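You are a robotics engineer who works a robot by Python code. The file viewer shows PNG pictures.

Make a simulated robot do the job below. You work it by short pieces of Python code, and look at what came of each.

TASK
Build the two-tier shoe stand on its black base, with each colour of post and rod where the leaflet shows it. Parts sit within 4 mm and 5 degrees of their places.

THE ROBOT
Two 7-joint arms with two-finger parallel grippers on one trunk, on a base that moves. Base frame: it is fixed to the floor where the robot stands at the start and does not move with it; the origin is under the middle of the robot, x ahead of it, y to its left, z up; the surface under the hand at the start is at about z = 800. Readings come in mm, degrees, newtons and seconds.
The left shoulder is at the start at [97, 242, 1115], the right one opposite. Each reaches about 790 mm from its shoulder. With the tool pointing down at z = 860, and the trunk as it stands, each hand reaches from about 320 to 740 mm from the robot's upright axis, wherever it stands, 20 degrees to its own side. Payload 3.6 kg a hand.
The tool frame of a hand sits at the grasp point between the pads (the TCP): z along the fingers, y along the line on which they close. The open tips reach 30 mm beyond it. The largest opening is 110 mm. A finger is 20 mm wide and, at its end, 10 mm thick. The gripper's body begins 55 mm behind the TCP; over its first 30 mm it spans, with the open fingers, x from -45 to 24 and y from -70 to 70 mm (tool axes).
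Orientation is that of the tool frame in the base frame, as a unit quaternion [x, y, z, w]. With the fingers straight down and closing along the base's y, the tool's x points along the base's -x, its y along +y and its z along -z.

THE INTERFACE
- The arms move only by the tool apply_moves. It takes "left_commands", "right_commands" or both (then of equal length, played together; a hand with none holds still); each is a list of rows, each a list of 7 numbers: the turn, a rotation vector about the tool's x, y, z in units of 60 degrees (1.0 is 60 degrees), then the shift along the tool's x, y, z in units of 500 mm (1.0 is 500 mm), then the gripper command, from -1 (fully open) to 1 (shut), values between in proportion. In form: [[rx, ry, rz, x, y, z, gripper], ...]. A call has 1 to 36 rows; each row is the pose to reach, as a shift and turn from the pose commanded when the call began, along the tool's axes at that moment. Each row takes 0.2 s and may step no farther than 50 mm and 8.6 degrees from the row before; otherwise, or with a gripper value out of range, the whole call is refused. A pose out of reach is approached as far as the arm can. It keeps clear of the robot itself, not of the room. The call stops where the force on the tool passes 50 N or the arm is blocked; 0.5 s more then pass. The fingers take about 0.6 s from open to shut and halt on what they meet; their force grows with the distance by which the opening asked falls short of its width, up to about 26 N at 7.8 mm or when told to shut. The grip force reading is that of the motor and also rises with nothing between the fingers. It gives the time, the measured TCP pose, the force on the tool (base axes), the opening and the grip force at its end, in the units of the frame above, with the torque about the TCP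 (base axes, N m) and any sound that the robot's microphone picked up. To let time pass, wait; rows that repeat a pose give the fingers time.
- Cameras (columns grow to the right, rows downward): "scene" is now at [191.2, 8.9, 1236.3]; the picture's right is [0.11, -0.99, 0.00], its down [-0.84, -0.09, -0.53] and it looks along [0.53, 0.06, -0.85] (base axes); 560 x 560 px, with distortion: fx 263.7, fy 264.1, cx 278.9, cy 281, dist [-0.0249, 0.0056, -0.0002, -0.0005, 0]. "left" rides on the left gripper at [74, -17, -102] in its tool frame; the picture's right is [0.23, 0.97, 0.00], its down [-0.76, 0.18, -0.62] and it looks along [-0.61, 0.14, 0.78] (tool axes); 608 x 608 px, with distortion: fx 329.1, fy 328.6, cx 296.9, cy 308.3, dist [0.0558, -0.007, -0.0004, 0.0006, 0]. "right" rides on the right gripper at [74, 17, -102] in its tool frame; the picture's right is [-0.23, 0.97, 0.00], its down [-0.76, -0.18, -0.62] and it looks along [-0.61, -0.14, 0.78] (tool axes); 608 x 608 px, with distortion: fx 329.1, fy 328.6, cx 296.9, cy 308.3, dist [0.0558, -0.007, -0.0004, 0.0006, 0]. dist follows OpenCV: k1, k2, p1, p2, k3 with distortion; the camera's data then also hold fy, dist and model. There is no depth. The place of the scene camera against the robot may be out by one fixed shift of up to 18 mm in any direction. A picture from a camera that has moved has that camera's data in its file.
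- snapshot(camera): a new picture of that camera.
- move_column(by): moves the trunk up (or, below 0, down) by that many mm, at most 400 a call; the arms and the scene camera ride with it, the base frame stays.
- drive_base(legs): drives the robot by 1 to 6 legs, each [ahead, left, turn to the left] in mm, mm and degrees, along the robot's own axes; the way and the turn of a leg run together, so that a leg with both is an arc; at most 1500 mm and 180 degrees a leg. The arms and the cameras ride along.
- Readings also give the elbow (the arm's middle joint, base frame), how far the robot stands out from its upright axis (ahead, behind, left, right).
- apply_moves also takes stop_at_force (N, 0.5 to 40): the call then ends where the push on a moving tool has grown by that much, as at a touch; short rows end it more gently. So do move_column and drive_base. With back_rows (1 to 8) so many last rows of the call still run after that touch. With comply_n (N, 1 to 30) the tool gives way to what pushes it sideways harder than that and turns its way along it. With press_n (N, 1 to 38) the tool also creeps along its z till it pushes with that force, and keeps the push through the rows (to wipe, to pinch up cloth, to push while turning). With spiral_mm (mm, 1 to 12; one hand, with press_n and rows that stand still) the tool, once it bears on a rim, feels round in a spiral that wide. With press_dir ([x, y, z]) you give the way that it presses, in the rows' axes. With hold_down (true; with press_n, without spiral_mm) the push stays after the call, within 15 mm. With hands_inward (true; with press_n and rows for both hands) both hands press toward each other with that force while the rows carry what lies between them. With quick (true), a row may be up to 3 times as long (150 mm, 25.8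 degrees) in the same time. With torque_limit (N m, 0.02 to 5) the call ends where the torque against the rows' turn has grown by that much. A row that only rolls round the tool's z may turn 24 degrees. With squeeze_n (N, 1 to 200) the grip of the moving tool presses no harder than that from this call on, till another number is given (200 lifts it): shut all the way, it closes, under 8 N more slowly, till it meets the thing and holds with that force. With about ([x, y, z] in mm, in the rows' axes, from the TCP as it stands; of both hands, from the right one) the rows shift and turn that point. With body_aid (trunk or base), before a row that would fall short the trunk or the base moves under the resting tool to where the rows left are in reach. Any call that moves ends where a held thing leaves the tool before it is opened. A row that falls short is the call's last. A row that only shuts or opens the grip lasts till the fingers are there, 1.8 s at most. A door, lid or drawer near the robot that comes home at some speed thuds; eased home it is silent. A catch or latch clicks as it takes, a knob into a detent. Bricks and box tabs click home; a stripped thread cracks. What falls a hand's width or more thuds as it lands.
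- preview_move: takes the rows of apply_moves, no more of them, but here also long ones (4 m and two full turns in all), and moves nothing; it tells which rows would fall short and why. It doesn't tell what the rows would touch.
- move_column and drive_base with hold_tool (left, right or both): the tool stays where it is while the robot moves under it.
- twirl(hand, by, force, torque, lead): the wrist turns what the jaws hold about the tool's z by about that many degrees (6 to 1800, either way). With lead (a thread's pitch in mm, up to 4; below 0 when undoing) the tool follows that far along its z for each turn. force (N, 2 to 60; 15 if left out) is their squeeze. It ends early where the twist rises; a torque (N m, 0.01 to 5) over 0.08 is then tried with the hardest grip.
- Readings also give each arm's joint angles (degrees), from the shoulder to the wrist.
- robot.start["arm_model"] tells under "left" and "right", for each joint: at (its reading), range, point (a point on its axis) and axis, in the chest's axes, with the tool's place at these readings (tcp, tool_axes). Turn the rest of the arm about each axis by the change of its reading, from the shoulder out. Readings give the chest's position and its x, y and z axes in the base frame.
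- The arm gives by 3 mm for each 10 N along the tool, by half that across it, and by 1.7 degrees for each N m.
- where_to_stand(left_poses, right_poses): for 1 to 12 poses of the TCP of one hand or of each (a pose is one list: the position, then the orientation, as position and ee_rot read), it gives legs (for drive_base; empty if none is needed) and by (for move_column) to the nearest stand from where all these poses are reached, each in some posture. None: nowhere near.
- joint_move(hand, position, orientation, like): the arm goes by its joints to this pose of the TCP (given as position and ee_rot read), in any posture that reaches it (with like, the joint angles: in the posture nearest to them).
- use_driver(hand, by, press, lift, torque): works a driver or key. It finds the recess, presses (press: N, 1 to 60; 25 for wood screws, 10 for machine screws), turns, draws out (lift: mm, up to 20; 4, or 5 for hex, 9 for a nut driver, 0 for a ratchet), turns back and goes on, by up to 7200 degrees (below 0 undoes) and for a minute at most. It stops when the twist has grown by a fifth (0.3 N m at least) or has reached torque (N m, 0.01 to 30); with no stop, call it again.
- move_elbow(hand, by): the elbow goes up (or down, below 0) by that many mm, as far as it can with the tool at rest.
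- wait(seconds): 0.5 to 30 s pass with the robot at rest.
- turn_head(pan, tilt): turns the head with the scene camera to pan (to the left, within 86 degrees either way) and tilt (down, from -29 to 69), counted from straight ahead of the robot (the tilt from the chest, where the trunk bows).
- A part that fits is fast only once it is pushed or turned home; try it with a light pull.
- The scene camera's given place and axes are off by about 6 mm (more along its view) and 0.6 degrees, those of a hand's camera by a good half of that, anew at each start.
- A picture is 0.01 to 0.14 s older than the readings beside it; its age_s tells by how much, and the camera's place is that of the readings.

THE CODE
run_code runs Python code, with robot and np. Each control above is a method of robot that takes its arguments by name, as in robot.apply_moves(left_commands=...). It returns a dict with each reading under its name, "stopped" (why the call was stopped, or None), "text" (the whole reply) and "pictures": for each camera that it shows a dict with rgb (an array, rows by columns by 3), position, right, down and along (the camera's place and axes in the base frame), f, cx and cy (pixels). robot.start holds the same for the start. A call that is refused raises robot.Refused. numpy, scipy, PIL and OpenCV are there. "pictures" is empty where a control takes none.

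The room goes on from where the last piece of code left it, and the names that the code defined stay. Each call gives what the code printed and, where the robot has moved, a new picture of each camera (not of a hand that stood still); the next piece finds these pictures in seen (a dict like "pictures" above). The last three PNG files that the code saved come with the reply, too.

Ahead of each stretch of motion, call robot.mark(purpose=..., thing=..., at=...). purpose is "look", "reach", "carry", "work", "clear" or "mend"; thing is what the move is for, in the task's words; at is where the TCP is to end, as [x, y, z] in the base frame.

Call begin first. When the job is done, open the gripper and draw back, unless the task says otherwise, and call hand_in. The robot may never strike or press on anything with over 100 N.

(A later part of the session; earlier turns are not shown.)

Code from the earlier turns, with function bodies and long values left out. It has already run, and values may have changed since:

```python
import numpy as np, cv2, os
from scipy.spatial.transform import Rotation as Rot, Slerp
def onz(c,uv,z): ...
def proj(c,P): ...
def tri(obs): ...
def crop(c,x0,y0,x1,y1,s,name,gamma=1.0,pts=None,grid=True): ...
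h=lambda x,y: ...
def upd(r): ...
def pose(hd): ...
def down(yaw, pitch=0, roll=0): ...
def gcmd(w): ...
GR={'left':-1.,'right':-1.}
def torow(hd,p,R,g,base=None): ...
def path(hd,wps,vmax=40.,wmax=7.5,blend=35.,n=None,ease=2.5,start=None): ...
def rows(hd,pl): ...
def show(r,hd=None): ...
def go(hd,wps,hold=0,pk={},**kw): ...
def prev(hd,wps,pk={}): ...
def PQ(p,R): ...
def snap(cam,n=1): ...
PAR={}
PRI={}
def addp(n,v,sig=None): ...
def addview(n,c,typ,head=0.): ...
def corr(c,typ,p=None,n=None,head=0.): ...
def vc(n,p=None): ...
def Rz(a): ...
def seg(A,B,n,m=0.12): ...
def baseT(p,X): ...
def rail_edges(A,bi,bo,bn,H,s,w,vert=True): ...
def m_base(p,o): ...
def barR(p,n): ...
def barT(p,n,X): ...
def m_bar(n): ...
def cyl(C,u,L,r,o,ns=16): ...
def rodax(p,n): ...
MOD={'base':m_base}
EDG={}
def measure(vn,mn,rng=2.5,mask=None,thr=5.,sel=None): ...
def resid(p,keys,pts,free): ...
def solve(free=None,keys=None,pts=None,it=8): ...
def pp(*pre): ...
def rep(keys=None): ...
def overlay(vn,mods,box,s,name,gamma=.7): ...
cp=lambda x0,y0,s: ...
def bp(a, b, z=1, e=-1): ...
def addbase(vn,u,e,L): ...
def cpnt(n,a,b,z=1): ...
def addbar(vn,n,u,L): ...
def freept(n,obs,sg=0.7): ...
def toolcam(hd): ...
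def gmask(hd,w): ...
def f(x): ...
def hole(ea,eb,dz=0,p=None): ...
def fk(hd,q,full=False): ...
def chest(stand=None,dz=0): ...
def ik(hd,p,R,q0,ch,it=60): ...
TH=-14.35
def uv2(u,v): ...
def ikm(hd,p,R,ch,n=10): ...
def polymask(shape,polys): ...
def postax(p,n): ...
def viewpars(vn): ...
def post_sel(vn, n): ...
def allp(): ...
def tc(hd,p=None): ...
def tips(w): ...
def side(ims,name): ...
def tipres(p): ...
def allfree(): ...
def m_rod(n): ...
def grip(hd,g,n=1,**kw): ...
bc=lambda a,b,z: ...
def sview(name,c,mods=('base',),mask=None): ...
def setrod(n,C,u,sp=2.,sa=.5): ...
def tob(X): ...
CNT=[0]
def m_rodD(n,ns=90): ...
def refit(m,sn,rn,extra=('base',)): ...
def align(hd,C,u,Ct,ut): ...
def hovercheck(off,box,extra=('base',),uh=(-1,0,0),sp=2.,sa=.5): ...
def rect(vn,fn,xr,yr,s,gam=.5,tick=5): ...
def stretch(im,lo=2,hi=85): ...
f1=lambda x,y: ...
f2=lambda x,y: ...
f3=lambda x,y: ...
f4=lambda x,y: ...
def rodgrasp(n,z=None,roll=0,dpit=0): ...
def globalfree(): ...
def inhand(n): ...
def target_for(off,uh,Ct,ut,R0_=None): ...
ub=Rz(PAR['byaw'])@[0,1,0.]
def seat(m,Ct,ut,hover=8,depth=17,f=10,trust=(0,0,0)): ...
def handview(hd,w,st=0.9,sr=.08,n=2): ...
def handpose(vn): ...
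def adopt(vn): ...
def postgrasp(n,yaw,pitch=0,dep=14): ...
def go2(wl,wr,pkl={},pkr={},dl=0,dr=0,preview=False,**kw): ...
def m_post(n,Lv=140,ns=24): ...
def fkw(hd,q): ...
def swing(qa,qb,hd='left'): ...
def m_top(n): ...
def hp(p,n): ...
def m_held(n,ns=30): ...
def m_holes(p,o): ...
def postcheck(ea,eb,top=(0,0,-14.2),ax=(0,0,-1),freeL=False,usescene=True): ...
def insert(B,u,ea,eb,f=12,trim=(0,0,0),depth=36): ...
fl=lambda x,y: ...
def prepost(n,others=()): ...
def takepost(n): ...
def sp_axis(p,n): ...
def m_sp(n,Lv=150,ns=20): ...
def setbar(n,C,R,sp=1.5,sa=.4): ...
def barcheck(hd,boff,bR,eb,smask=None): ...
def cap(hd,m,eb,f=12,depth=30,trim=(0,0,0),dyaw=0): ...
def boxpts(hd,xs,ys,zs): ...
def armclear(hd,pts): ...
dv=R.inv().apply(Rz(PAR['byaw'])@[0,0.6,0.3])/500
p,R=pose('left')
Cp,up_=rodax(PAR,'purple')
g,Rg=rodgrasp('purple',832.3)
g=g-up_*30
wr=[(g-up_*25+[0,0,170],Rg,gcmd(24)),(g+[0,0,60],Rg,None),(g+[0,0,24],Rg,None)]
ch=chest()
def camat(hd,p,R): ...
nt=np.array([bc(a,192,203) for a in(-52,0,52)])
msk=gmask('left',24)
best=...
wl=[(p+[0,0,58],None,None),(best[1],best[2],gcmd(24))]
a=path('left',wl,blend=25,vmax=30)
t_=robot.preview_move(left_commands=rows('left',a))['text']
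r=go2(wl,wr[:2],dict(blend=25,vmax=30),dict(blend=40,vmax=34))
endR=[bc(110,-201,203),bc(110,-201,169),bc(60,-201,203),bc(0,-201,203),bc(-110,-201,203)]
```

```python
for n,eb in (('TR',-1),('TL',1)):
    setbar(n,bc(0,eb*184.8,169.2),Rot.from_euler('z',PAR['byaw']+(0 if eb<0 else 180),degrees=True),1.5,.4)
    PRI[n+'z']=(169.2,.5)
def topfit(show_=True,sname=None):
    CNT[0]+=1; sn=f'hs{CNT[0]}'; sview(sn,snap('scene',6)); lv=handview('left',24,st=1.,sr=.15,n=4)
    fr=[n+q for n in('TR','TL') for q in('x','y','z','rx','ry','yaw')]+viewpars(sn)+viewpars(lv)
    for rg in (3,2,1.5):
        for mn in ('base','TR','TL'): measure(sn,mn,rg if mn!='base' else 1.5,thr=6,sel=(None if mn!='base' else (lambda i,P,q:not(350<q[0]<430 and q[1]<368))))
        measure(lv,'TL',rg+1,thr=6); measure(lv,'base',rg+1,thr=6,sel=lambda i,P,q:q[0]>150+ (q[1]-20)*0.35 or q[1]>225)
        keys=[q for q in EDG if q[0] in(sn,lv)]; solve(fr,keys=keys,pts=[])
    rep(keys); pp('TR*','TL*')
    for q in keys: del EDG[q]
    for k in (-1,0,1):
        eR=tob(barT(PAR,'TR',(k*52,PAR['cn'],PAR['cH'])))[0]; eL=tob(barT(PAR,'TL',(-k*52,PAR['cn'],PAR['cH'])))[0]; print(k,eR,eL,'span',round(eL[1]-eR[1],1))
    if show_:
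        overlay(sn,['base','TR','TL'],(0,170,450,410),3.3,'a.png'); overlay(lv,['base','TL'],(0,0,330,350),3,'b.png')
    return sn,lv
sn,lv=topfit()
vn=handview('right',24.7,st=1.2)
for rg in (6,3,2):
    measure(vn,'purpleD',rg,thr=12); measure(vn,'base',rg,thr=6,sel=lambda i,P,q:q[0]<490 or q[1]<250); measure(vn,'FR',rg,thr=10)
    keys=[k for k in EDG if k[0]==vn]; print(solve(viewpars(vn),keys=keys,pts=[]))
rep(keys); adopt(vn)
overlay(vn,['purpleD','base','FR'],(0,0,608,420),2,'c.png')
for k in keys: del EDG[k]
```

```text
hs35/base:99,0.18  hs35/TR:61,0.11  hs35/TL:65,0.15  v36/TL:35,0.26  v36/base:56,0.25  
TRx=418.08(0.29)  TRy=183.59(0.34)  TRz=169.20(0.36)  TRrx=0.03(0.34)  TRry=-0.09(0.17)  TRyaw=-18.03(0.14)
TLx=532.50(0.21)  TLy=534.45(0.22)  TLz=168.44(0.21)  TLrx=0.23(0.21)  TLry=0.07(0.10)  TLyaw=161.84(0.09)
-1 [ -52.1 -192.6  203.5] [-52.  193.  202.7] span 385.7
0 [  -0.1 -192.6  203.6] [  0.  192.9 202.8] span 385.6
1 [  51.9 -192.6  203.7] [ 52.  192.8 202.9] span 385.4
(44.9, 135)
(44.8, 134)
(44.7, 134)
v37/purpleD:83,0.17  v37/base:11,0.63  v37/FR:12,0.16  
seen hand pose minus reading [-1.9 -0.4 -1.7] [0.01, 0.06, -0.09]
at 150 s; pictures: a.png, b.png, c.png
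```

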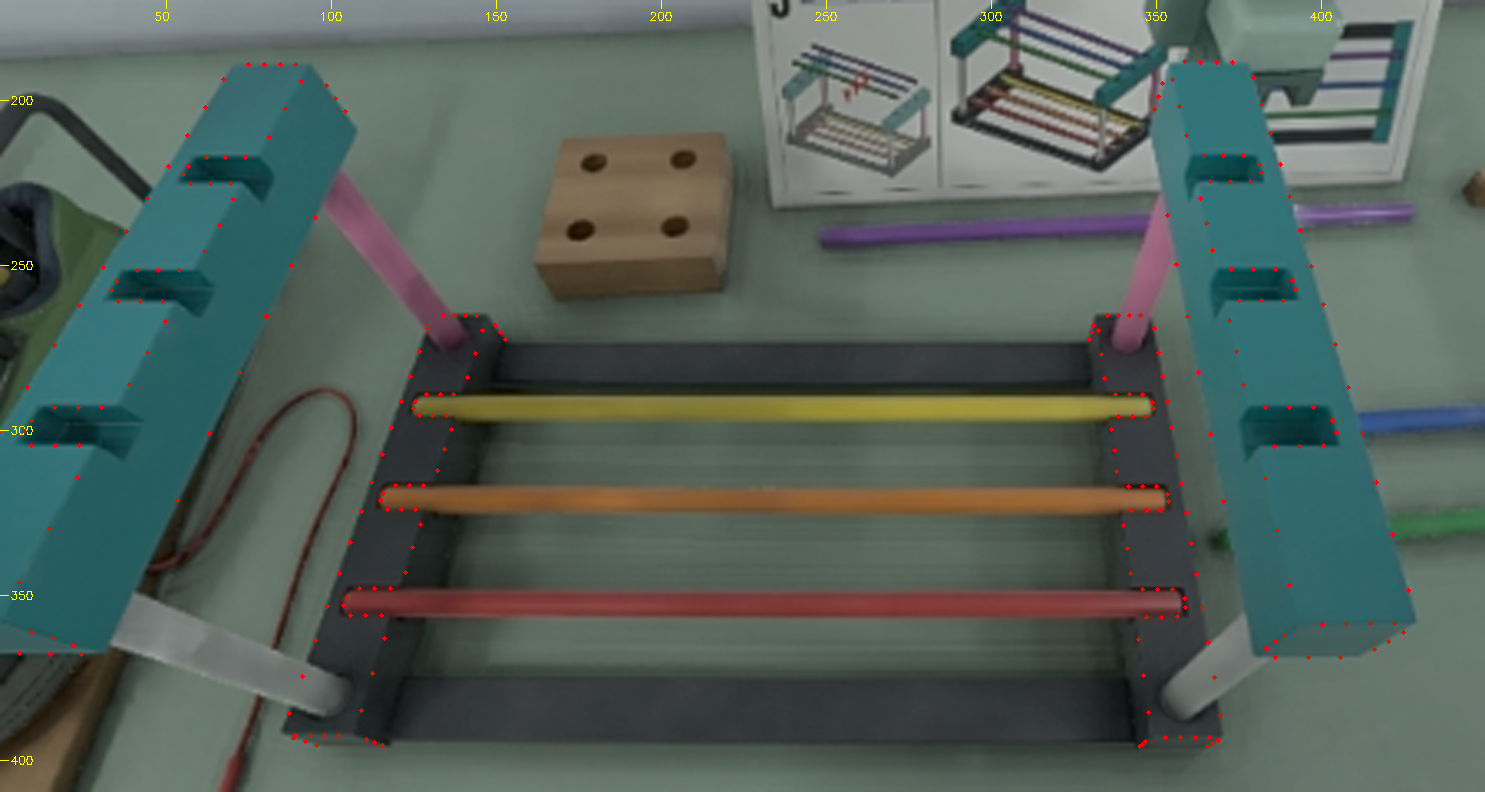

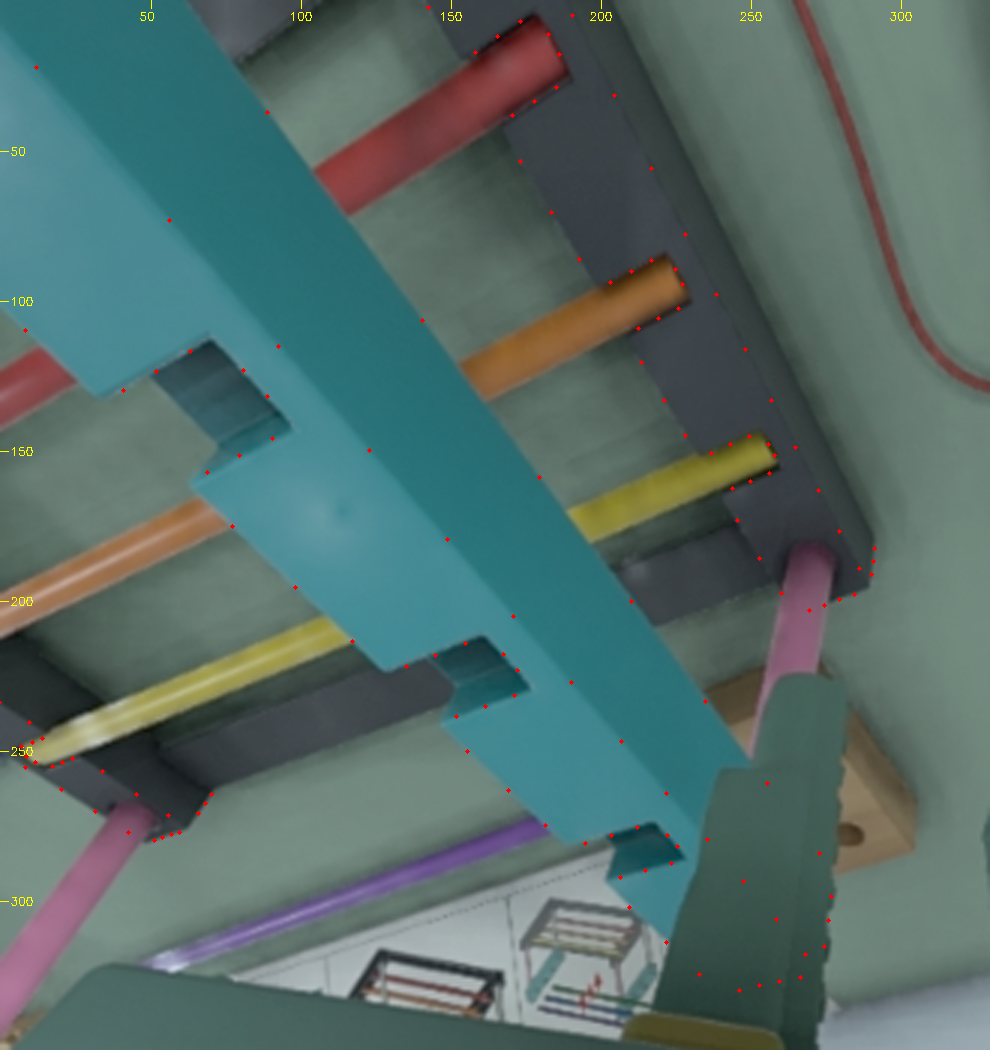

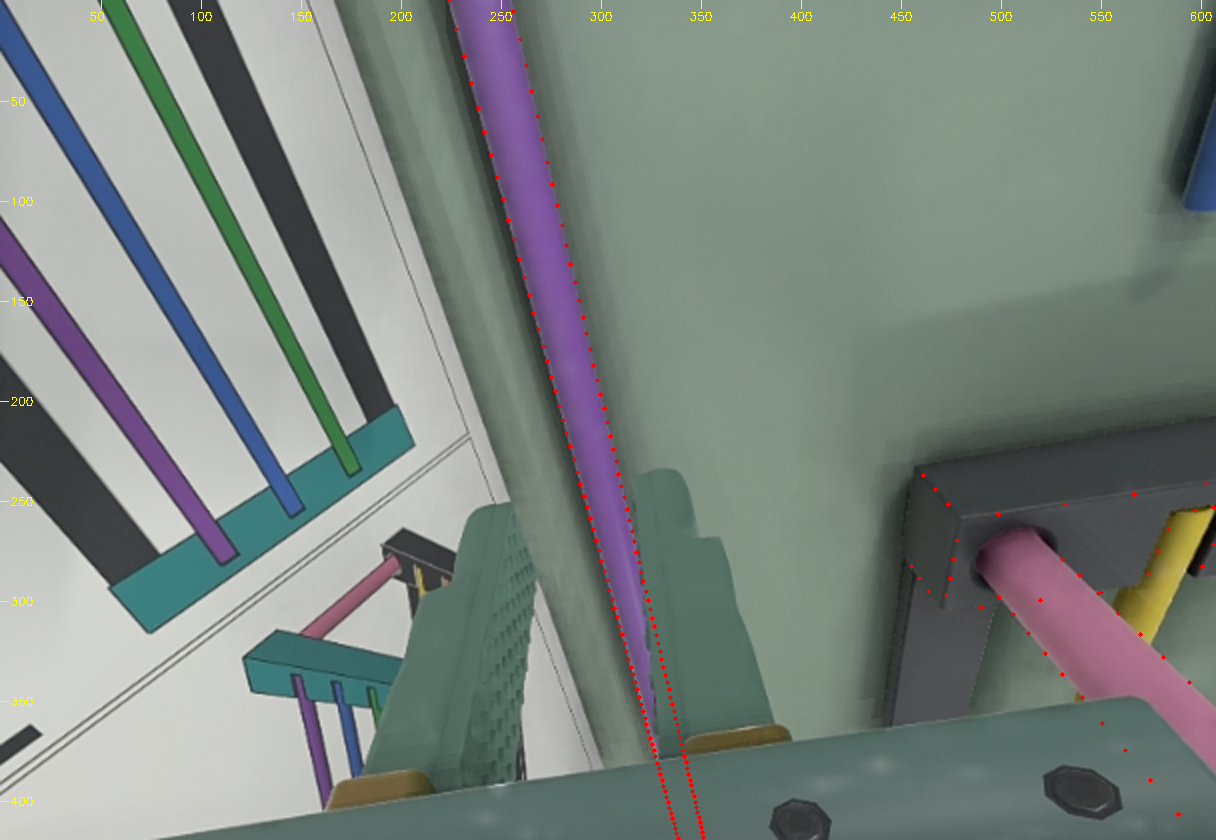

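```python
HT=203.2
r=go('right',[(g,Rg,None)],pk=dict(vmax=18,ease=1.5))
assert r['stopped'] is None and abs(np.array(r['right_contact_force'])).max()<5
armclear('right',endR)
r=grip('right',1.)
assert 9<r['right_grip_width']<13
off,uh=inhand('purple')
p0,_=pose('right')
T,Rt=target_for(off,uh,bc(52,0,HT+13),ub)
wp=[(p0+[0,0,60],None,1),(np.r_[(p0-up_*10)[:2],T[2]+36],None,1),(T+[0,0,34],Rt,1),(T,Rt,1)]
pr_=prev('right',wp+[(T-[0,0,22],Rt,1)],dict(blend=35,vmax=36)); assert 'every row' in pr_['text']
robot.mark(purpose='carry',thing='purple rod',at=list(map(float,T-[0,0,18])))
r=go('right',wp,pk=dict(blend=35,vmax=36)); print(T)
```

```text
right p [598.   76.9 835.1] rpy [-0.2 -0.3 75.5] F [ 0.8  0.1 -0.8] T [0.0, -0.02, 0.01] w 24.7 gf 0.1 
   j [94.1, 18.9, -93.2, 71.1, 114.2, -97.8, -17.1] el [331.5, -33.2, 1068.0]
stopped: None clock 151.4
  | right joints allow a turn about the tool's z of: [210.0, -160.0]
joint points [[331.0, -33.0, 1069.0], [424.0, -15.0, 1053.0], [595.0, 77.0, 1026.0]] distances [[258.0, 181.0, 89.0], [268.0, 192.0, 103.0], [237.0, 176.0, 126.0], [220.0, 189.0, 170.0], [190.0, 242.0, 250.0]]
right p [598.5  76.5 834.6] rpy [-0.2 -0.3 75.3] F [ 0.5 -0.3  1. ] T [-0.01, 0.0, 0.0] w 10.8 gf 26.2 
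   j [94.0, 18.8, -93.2, 70.8, 114.2, -97.8, -17.2] el [332.4, -34.3, 1064.9]
stopped: None clock 152.0
  | right joints allow a turn about the tool's z of: [210.0, -160.0]
rod in hand [-30.    1.6  22.9] [-57.3   0.1   0.3]
19 every row is in reach
right p [ 513.4  314.7 1046.1] rpy [ 0.  -0.2 72.2] F [ 0.3  0.1 -0.3] T [-0.05, 0.01, 0.0] w 10.8 gf 26.2 
   j [126.5, -0.3, -94.1, 89.1, 147.1, -104.4, 24.2] el [362.2, 68.8, 1239.0]
stopped: None clock 155.9
  | right joints allow a turn about the tool's z of: [170.0, -240.0]
[ 515.4  314.2 1045.3]
at 156 s; pictures: scene, right
```

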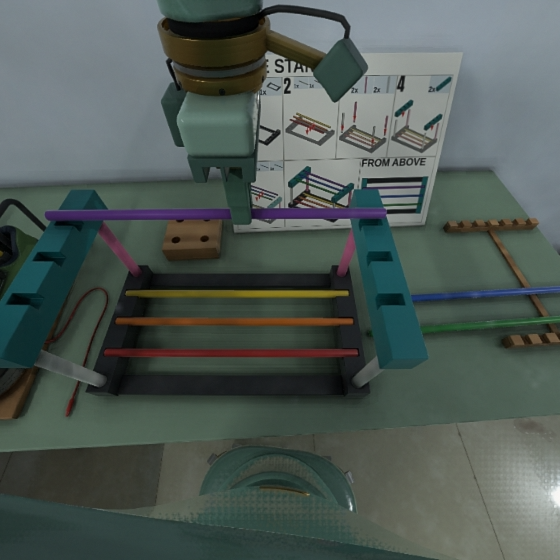

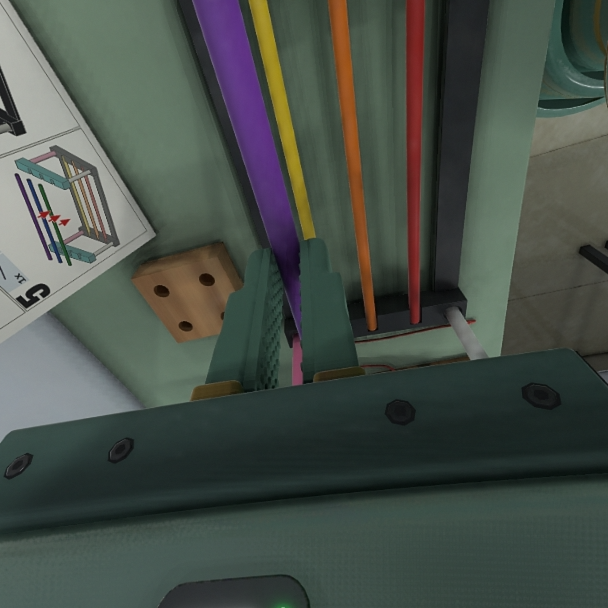

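```python
def topcheck(off,uh,sp=2.,sa=.6):
    CNT[0]+=1; k=CNT[0]; sn=f'hs{k}'; m=f'h{k}'
    sview(sn,snap('scene',5)); rn=handview('right',11,st=1.,sr=.12); ln=handview('left',24,st=1.,sr=.15,n=3)
    p,R=pose('right'); uh=np.array(uh,float); setrod(m,p+R.apply(off),R.apply(uh/np.linalg.norm(uh)),sp,sa); addp(m+'r',5.87,.1); MOD[m]=m_rod(m); MOD[m+'D']=m_rodD(m)
    C,u_=rodax(PAR,m); print('expected ends',tob([C-u_*PAR['L']/2,C+u_*PAR['L']/2]).ravel())
    fr=[m+q for q in('x','y','z','yaw','pit','r')]+viewpars(sn)+viewpars(rn)+viewpars(ln)
    def far(vn_):
        c=vc(vn_); C,u_=rodax(PAR,m); a,b=proj(c,[C-u_*100*(vn_==sn)-u_*95*(vn_==sn)+u_*120*(vn_!=sn),C+u_*195]); d=(b-a)/np.linalg.norm(b-a)
        return lambda i,P,q: abs((q-a)[0]*d[1]-(q-a)[1]*d[0])>(10 if vn_==sn else 26)
    for rg in (4,2.5,1.8):
        measure(sn,'base',1.5,thr=6,sel=lambda i,P,q:not(350<q[0]<430 and q[1]<368))
        for e in ('TR','TL'): measure(sn,e,1.5,thr=6,sel=far(sn))
        measure(ln,'TL',rg,thr=6,sel=far(ln)); measure(rn,'base',rg,thr=6)
        measure(sn,m,min(rg,3),thr=10); measure(rn,m+'D',rg*1.6,thr=10); measure(ln,m+'D',rg*1.6,thr=10,sel=lambda i,P,q:tob(P)[0,1]>90)
        keys=[q for q in EDG if q[0] in(sn,rn,ln)]; solve(fr,keys=keys,pts=[])
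    rep(keys)
    for q in keys: del EDG[q]
    C,u_=rodax(PAR,m); E=tob([C-u_*PAR['L']/2,C+u_*PAR['L']/2]); print('seen ends',E.ravel(),'centre',E.mean(0)); pp(m+'*'); adopt(rn)
    p,R=pose('right'); print('in hand',R.inv().apply(C-p),R.inv().apply(u_)*57.3)
    ims=[]
    for v_,e,rr in ((sn,1,28),(sn,-1,28),(ln,1,42)):
        q=np.round(proj(vc(v_),C+e*u_*(PAR['L']/2-10))[0]).astype(int); q=np.clip(q,rr,559-rr)
        ims.append(overlay(v_,[m,'TR','TL'],(q[0]-rr,q[1]-rr,q[0]+rr,q[1]+rr),504//(2*rr),None,.7))
    side(ims,'b.png'); return m
m=topcheck(off-[0,0,1.5],uh)
```

```text
expected ends [  50.8 -191.5  218.8   48.8  191.1  218.1]
hs38/base:100,0.23  hs38/TR:62,0.16  hs38/TL:54,0.15  v40/TL:34,0.14  v39/base:21,0.18  hs38/h38:38,0.27  v39/h38D:33,0.11  v40/h38D:29,0.15  
seen ends [  49.3 -191.1  218.7   49.6  191.6  214.7] centre [ 49.5   0.3 216.7]
h38x=522.40(0.27)  h38y=343.85(0.45)  h38z=216.68(0.29)  h38yaw=71.92(0.14)  h38pit=-0.61(0.16)  h38r=5.93(0.04)
seen hand pose minus reading [-0.5 -0.5 -0.9] [0.03, 0.07, -0.19]
in hand [-31.1   0.1  22.3] [-57.3  -0.1   0.8]
at 156 s; pictures: b.png
```

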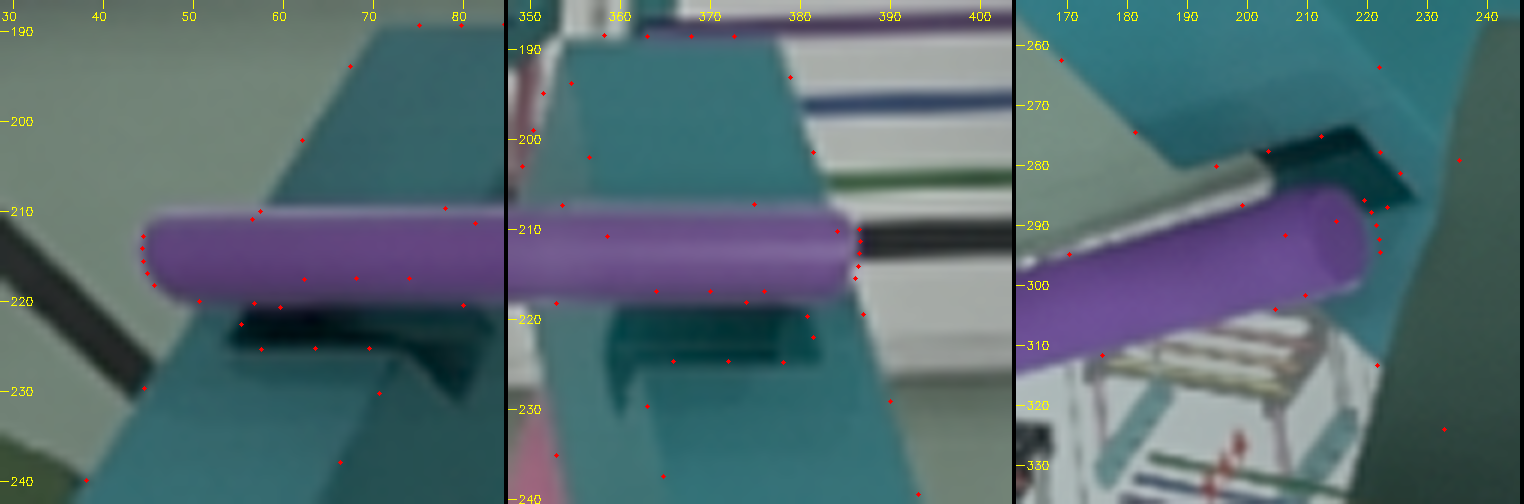

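```python
hh=seat(m,bc(52,0.15,HT),ub,trust=-ub*0.3,f=8,depth=18)
m=topcheck(np.array([-31,0.1,22.]),(-57.3,-.1,.8))
```

```text
right p [ 515.7  314.2 1027. ] rpy [ 0.1 -0.5 72.2] F [ 0.  -0.5  1.2] T [0.03, 0.03, 0.0] w 10.8 gf 26.1 
   j [124.3, -0.2, -95.2, 89.7, 144.0, -102.0, 23.2] el [365.5, 65.9, 1229.8]
stopped: stopped in row 8 (right hand): the force on the tool changed by as much as was asked; the commanded pose now lies on the row's line, as far along as the tool got clock 158.1
  | right joints allow a turn about the tool's z of: [170.0, -240.0] | stopped in row 8 (right hand): the force on the tool changed by as much as was asked; the commanded pose now lies on the row's line, as far along as the tool got
target [ 515.3  313.4 1039.4] rod centre height over rail top -4.407055993812946
expected ends [  52.5 -190.2  200.    51.7  192.5  197.8]
hs41/base:101,0.20  hs41/TR:60,0.20  hs41/TL:54,0.15  v43/TL:36,0.24  v42/base:21,0.21  hs41/h41:35,0.25  v42/h41D:34,0.10  v43/h41D:34,0.14  
seen ends [  51.1 -190.1  199.9   52.2  192.6  198.6] centre [ 51.7   1.3 199.2]
h41x=524.79(0.35)  h41y=344.13(0.50)  h41z=199.24(0.41)  h41yaw=71.79(0.14)  h41pit=-0.21(0.17)  h41r=5.90(0.04)
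seen hand pose minus reading [-0.3  0.6  0.1] [0.2, -0.07, -0.27]
in hand [-30.5   0.1  21.9] [-57.3  -0.1   0.9]
at 158 s; pictures: scene, right, b.png
```

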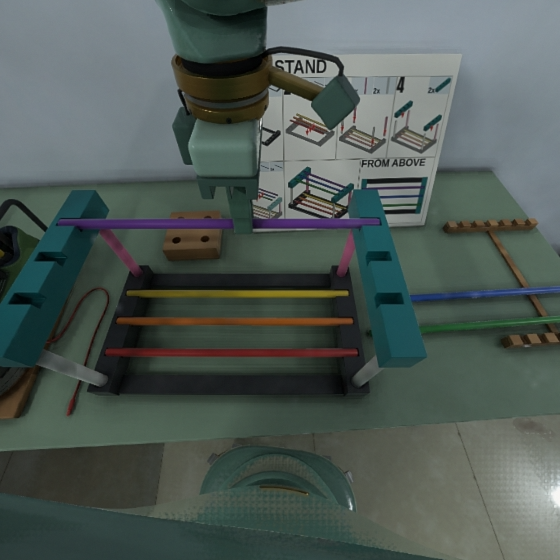

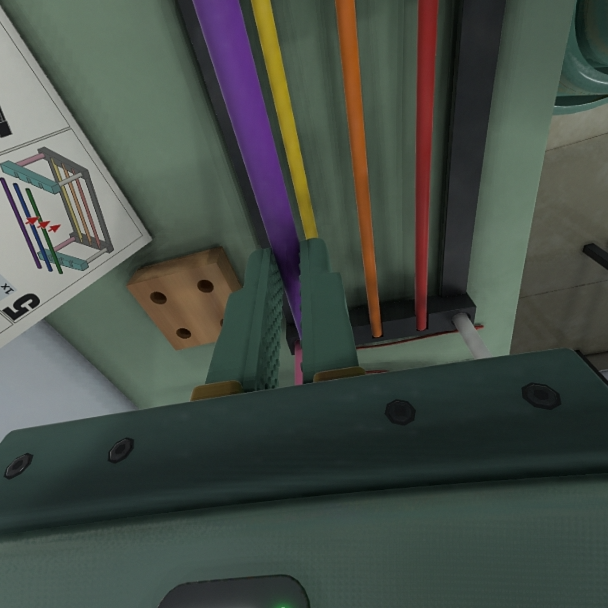

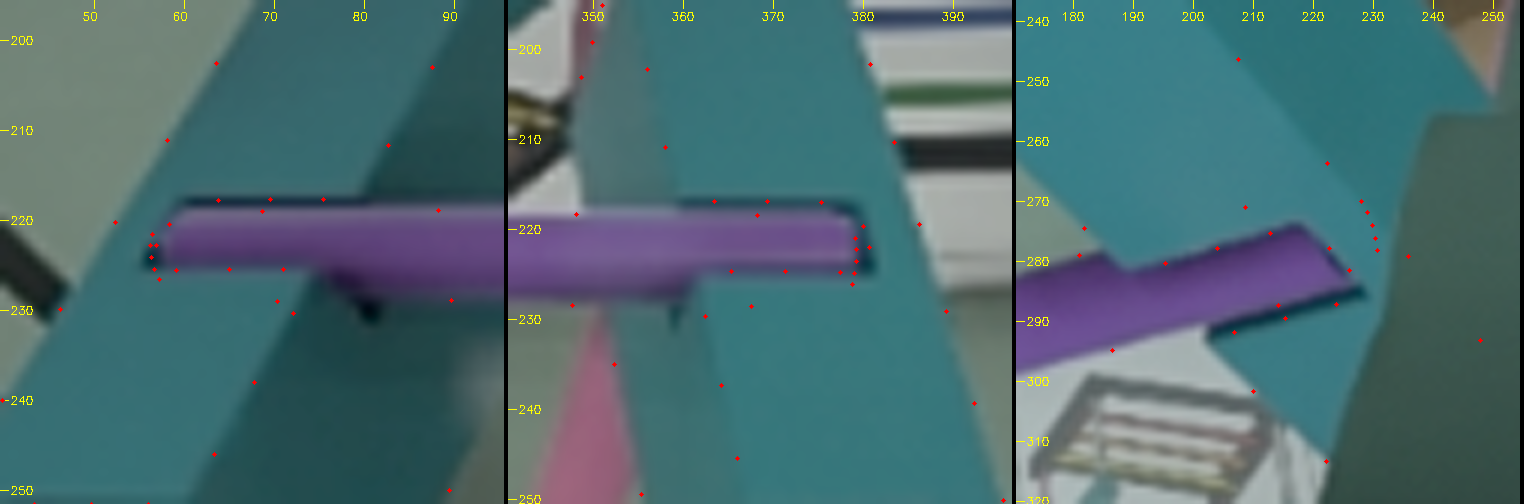

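```python
def fetch(n,z,prevname,others):
    p,R=pose('right')
    robot.mark(purpose='clear',thing=prevname+' rod',at=[float(p[0]),float(p[1]),1080.])
    grip('right',gcmd(24))
    g,Rg=rodgrasp(n,z); p,R=pose('right')
    mid=g+ub*75; mid[2]=1068
    wp=[(np.r_[p[:2],1078],None,None),(mid,Rg,None),(g+[0,0,85],Rg,None),(g+[0,0,24],Rg,None)]
    pr_=prev('right',wp,dict(blend=40)); assert 'every row' in pr_['text']
    lo=[(int(tob(q[0])[0,1]),int(q[0][2])) for q in path('right',wp,blend=40)]; print(lo)
    assert all(z_>1060 for b_,z_ in lo if -300<b_<-120)
    robot.mark(purpose='reach',thing=n+' rod',at=list(map(float,g)))
    r=go('right',wp,pk=dict(blend=40))
    vn=handview('right',24,st=1.2)
    for rg in (7,3,2):
        for o in (n,)+others: measure(vn,o+'D',rg,thr=12)
        keys=[k for k in EDG if k[0]==vn]; solve(viewpars(vn),keys=keys,pts=[])
    rep(keys); adopt(vn)
    overlay(vn,[o+'D' for o in (n,)+others],(0,0,608,420),2,'a.png')
    for k in keys: del EDG[k]
    return g,Rg
g,Rg=fetch('blue',833.0,'purple',('green',))
```

```text
right p [ 516.   314.6 1026.9] rpy [ 0.1 -0.5 72.2] F [-0.6  0.   0.7] T [0.02, -0.01, 0.03] w 24.1 gf 0.0 
   j [124.3, -0.3, -95.2, 89.8, 144.0, -101.9, 23.3] el [365.5, 65.9, 1229.8]
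stopped: None clock 158.7
  | right joints allow a turn about the tool's z of: [170.0, -240.0]
19 every row is in reach
[(-29, 1034), (-29, 1056), (-45, 1076), (-81, 1076), (-119, 1075), (-157, 1074), (-194, 1073), (-232, 1072), (-270, 1070), (-307, 1069), (-344, 1067), (-373, 1052), (-393, 1023), (-410, 989), (-426, 956), (-441, 921), (-446, 887), (-446, 864), (-446, 856)]
right p [399.1 -85.2 854.9] rpy [-0.   0.9 75. ] F [0.2 0.4 0.4] T [-0.02, -0.01, -0.02] w 24.1 gf 0.0 
   j [94.4, 64.2, -93.4, 108.2, 112.5, -98.0, -24.8] el [123.1, -151.4, 1093.9]
stopped: None clock 163.0
  | right joints allow a turn about the tool's z of: [200.0, -150.0]
v44/blueD:74,0.20  v44/greenD:65,0.30  
seen hand pose minus reading [-1.1 -0.7  0.7] [0.05, -0.08, -0.02]
at 163 s; pictures: scene, right, a.png
```

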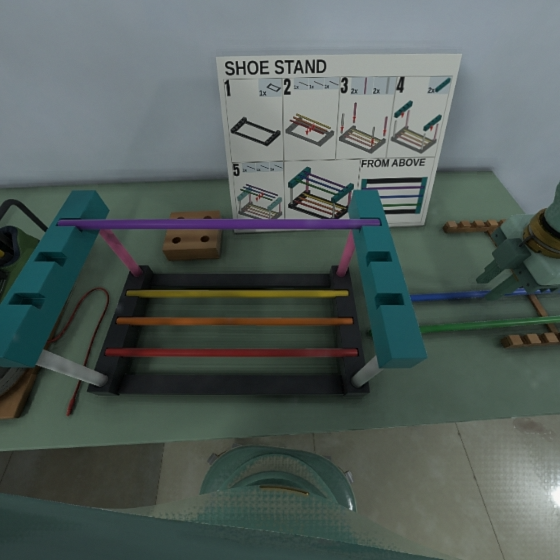

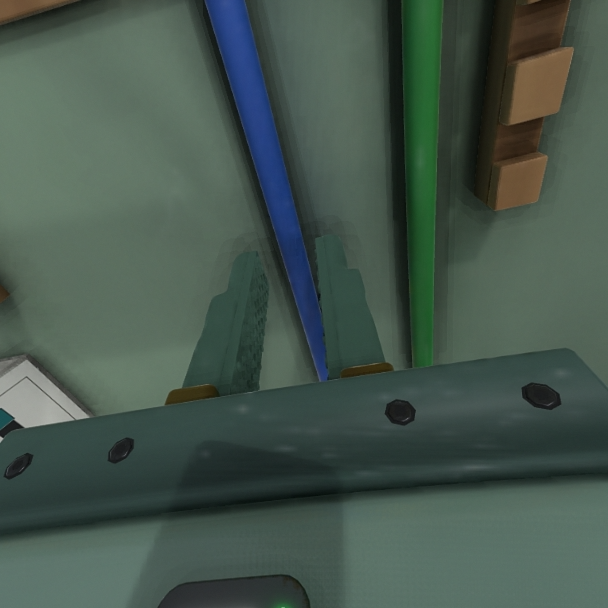

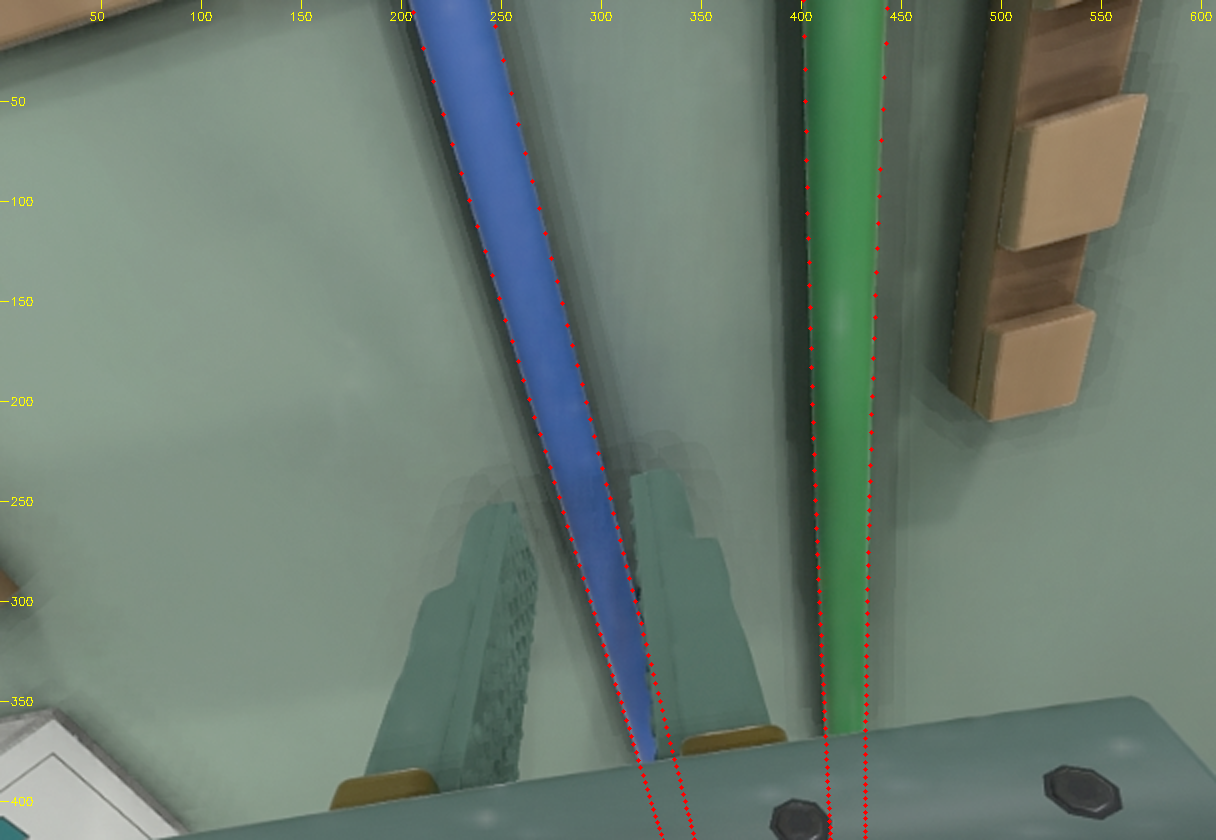

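```python
def bring(n,a,g,Rg,back=0):
    r=go('right',[(g,Rg,None)],pk=dict(vmax=14,ease=1.5))
    assert r['stopped'] is None and abs(np.array(r['right_contact_force'])).max()<5
    r=grip('right',1.)
    assert 9<r['right_grip_width']<13
    off,uh=inhand(n)
    p0,_=pose('right')
    T,Rt=target_for(off,uh,bc(a,0,HT+13),ub)
    wp=[(p0+[0,0,45],None,1),(np.r_[(p0-ub*back)[:2],T[2]+36],Rt,1),(T+[0,0,34],Rt,1),(T,Rt,1)]
    pr_=prev('right',wp+[(T-[0,0,22],Rt,1)],dict(blend=35,vmax=40)); assert 'every row' in pr_['text']
    ends=[tob(p_+R_.apply(off+uh*192))[0] for p_,R_,_ in path('right',wp,blend=35,vmax=40)]
    print([(int(e[1]),int(e[2])) for e in ends]); assert all(e[2]>HT+12 for e in ends[:-2] if e[1]>-218)
    robot.mark(purpose='carry',thing=n+' rod',at=list(map(float,T-[0,0,18])))
    r=go('right',wp,pk=dict(blend=35,vmax=40)); print(T)
    return off,uh
off,uh=bring('blue',0,g,Rg)
m=topcheck(off,uh)
```

```text
right p [400.2 -83.4 833.5] rpy [ 0.1  1.4 75.1] F [-0.2 -0.1 -0.8] T [0.01, -0.01, -0.02] w 24.1 gf 0.1 
   j [91.6, 63.2, -93.7, 107.1, 108.9, -95.2, -25.6] el [122.8, -150.0, 1084.8]
stopped: None clock 164.3
  | right joints allow a turn about the tool's z of: [200.0, -150.0]
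right p [400.  -83.4 833.4] rpy [ 0.1  1.4 75.1] F [-0.3 -0.8  0. ] T [0.04, 0.02, -0.04] w 10.9 gf 26.3 
   j [91.6, 63.2, -93.7, 107.1, 108.9, -95.2, -25.6] el [122.8, -150.0, 1084.8]
stopped: None clock 164.9
  | right joints allow a turn about the tool's z of: [200.0, -150.0]
rod in hand [ 2.   1.2 18.6] [-57.3  -0.   -0.2]
22 every row is in reach
[(-254, 12), (-254, 36), (-254, 73), (-254, 114), (-254, 154), (-254, 194), (-251, 232), (-230, 250), (-193, 251), (-154, 251), (-115, 251), (-76, 251), (-37, 251), (1, 251), (40, 250), (79, 250), (118, 250), (157, 250), (188, 244), (191, 224), (191, 216)]
right p [ 473.   359.6 1042. ] rpy [-0.2 -0.  72.3] F [-0.8 -0.9  0.4] T [0.02, 0.03, 0.05] w 10.9 gf 26.1 
   j [129.0, -4.6, -93.2, 94.6, 146.9, -99.9, 31.0] el [361.2, 93.2, 1256.2]
stopped: None clock 169.6
  | right joints allow a turn about the tool's z of: [160.0, -250.0]
[ 475.9  360.9 1041.1]
expected ends [  -1.  -193.4  216.3   -3.5  189.3  217.9]
hs45/base:98,0.22  hs45/TR:58,0.23  hs45/TL:57,0.15  v47/TL:23,0.16  v46/base:10,0.28  hs45/h45:40,0.34  v46/h45D:32,0.35  v47/h45D:49,0.15  
seen ends [  -2.6 -193.6  217.2   -3.3  189.1  216.9] centre [ -2.9  -2.3 217.1]
h45x=471.76(0.32)  h45y=357.71(0.21)  h45z=217.10(0.42)  h45yaw=72.08(0.10)  h45pit=-0.05(0.13)  h45r=6.00(0.04)
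seen hand pose minus reading [-0.4  0.2 -2.5] [0.15, 0.07, -0.2]
in hand [ 2.3  0.2 16. ] [-57.3  -0.1   0.2]
at 170 s; pictures: scene, right, b.png
```

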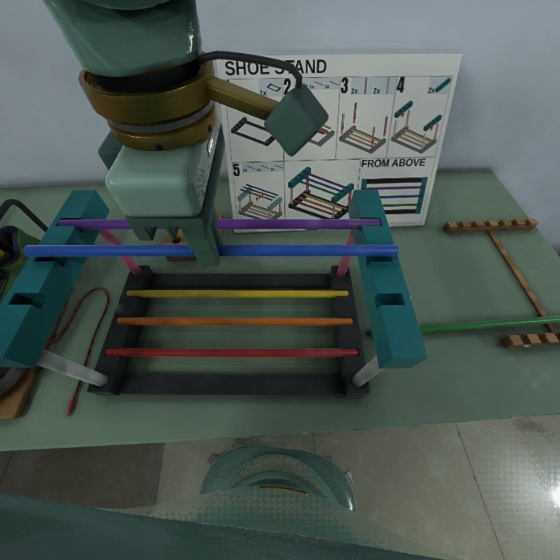

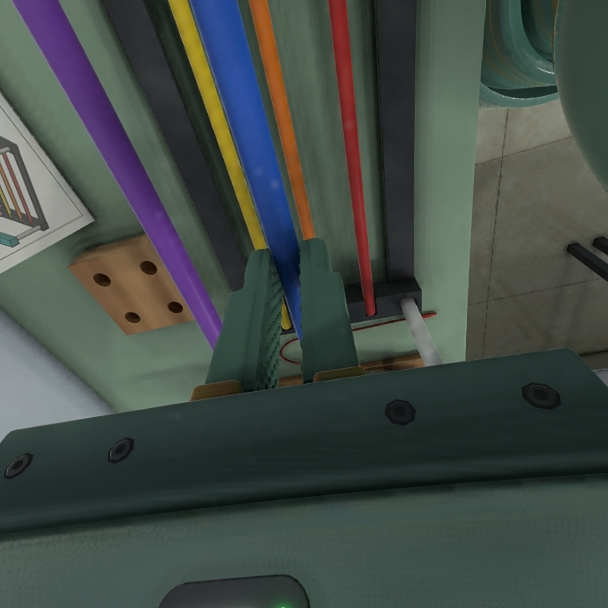

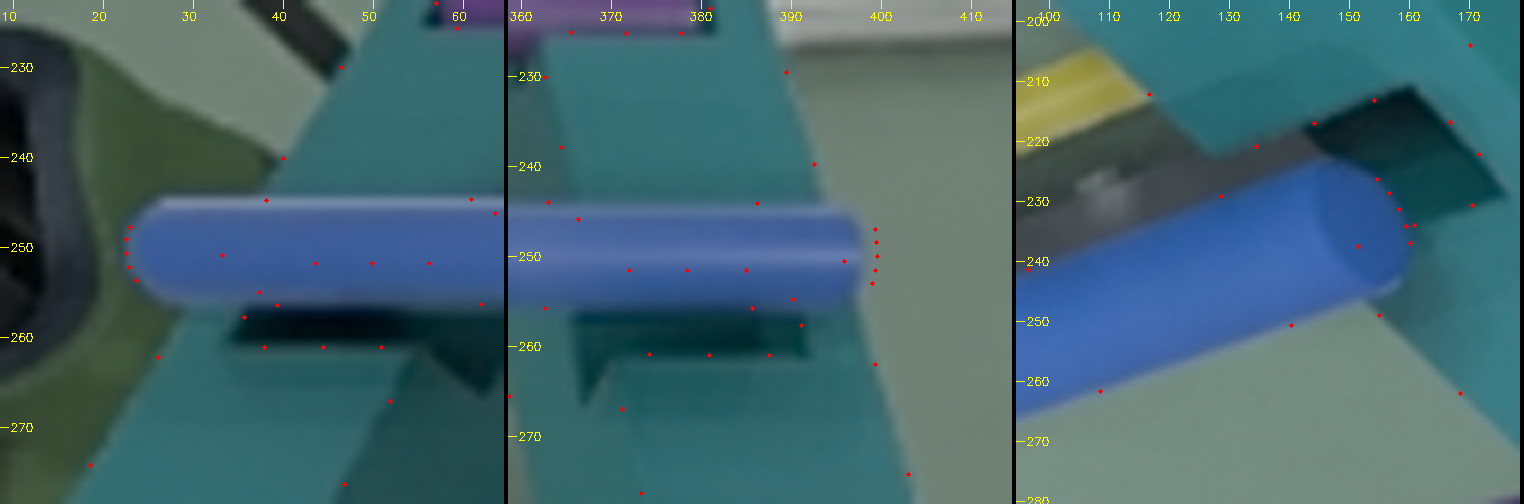

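```python
hh=seat(m,bc(0,0.15,HT),ub,trust=ub*0.55,f=8,depth=18)
m=topcheck(np.array([2,0.1,17.5]),(-57.3,-.1,.2))
```

```text
right p [ 477.2  361.3 1023.2] rpy [-0.2 -0.  72.3] F [ 0.   0.  -1.4] T [0.0, -0.04, 0.0] w 10.9 gf 26.1 
   j [126.9, -5.3, -94.4, 94.6, 144.1, -98.4, 30.8] el [365.8, 96.8, 1240.1]
stopped: stopped in row 8 (right hand): the force on the tool changed by as much as was asked; the commanded pose now lies on the row's line, as far along as the tool got clock 171.7
  | right joints allow a turn about the tool's z of: [170.0, -250.0] | stopped in row 8 (right hand): the force on the tool changed by as much as was asked; the commanded pose now lies on the row's line, as far along as the tool got
target [ 476.   360.6 1033.6] rod centre height over rail top -2.3931238328088966
expected ends [   1.8 -190.5  199.9    0.4  192.2  198.8]
hs48/base:101,0.23  hs48/TR:58,0.35  hs48/TL:51,0.12  v50/TL:22,0.26  v49/base:10,0.13  hs48/h48:33,0.31  v49/h48D:32,0.24  v50/h48D:37,0.22  
seen ends [  -0.3 -189.4  201.3    0.4  193.3  198.3] centre [  0.    1.9 199.8]
h48x=475.90(0.25)  h48y=360.75(0.53)  h48z=199.78(0.37)  h48yaw=71.85(0.13)  h48pit=-0.45(0.21)  h48r=6.06(0.04)
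seen hand pose minus reading [-0.7  0.8 -1.4] [0.17, -0.01, -0.23]
in hand [ 1.6  0.2 15.7] [-57.3  -0.2   0.6]
at 172 s; pictures: scene, right, b.png
```

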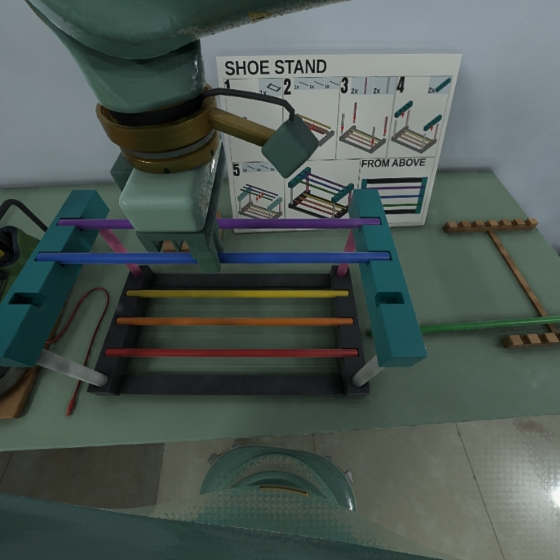

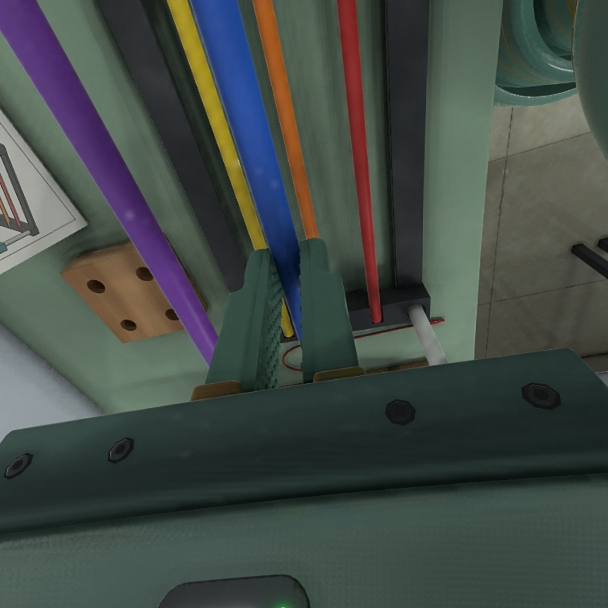

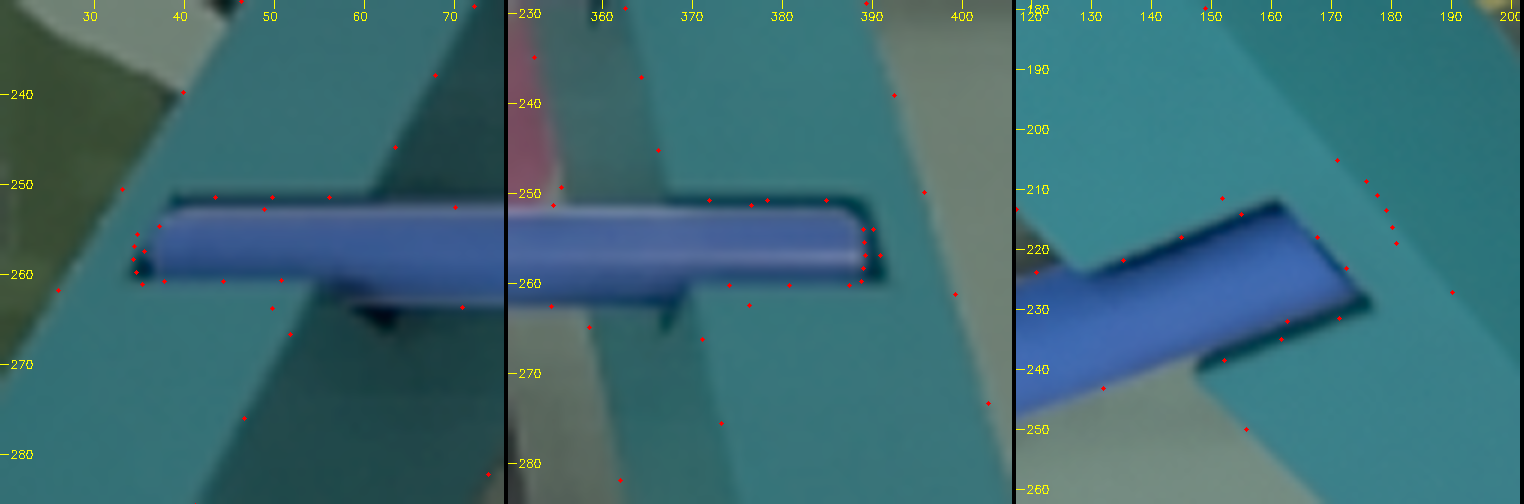

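```python
c_=vc('v44'); print('rack end (u,v)',[(Rz(-TH)@onz(c_,q,PAR['zt']+z_))[:2] for q,z_ in(((495,210),18),((538,201),18),((474,187),0))],'green',(Rz(-TH)@rodax(PAR,'green')[0])[:2])
g,Rg=fetch('green',833.0,'blue',())
```

```text
rack end (u,v) [array([320.8,  14.5]), array([305.2,  14.8]), array([322.1,  10.6])] green [347.2  49.1]
right p [ 476.6  360.6 1022.8] rpy [-0.1  0.1 72. ] F [ 0.1 -0.5  0.4] T [0.01, -0.03, -0.04] w 23.8 gf 0.1 
   j [126.9, -5.2, -94.4, 94.8, 144.0, -98.3, 31.0] el [365.8, 95.1, 1244.1]
stopped: None clock 172.5
  | right joints allow a turn about the tool's z of: [170.0, -250.0]
19 every row is in reach
[(1, 1030), (1, 1053), (-11, 1075), (-47, 1076), (-85, 1075), (-123, 1074), (-161, 1073), (-199, 1072), (-237, 1071), (-275, 1069), (-313, 1068), (-343, 1054), (-363, 1025), (-380, 991), (-397, 957), (-412, 922), (-416, 887), (-416, 864), (-416, 856)]
right p [349.2 -39.9 858. ] rpy [-0.1  1.1 75.9] F [ 0.3 -0.6 -0.5] T [0.02, -0.03, -0.01] w 23.8 gf 0.0 
   j [96.2, 70.0, -97.1, 124.3, 109.9, -97.7, -15.1] el [90.7, -155.5, 1099.9]
stopped: None clock 177.0
  | right joints allow a turn about the tool's z of: [190.0, -160.0]
v51/greenD:74,0.10  
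seen hand pose minus reading [ 0.1  1.8 -2.1] [0.04, 0.03, -0.06]
at 177 s; pictures: scene, right, a.png
```

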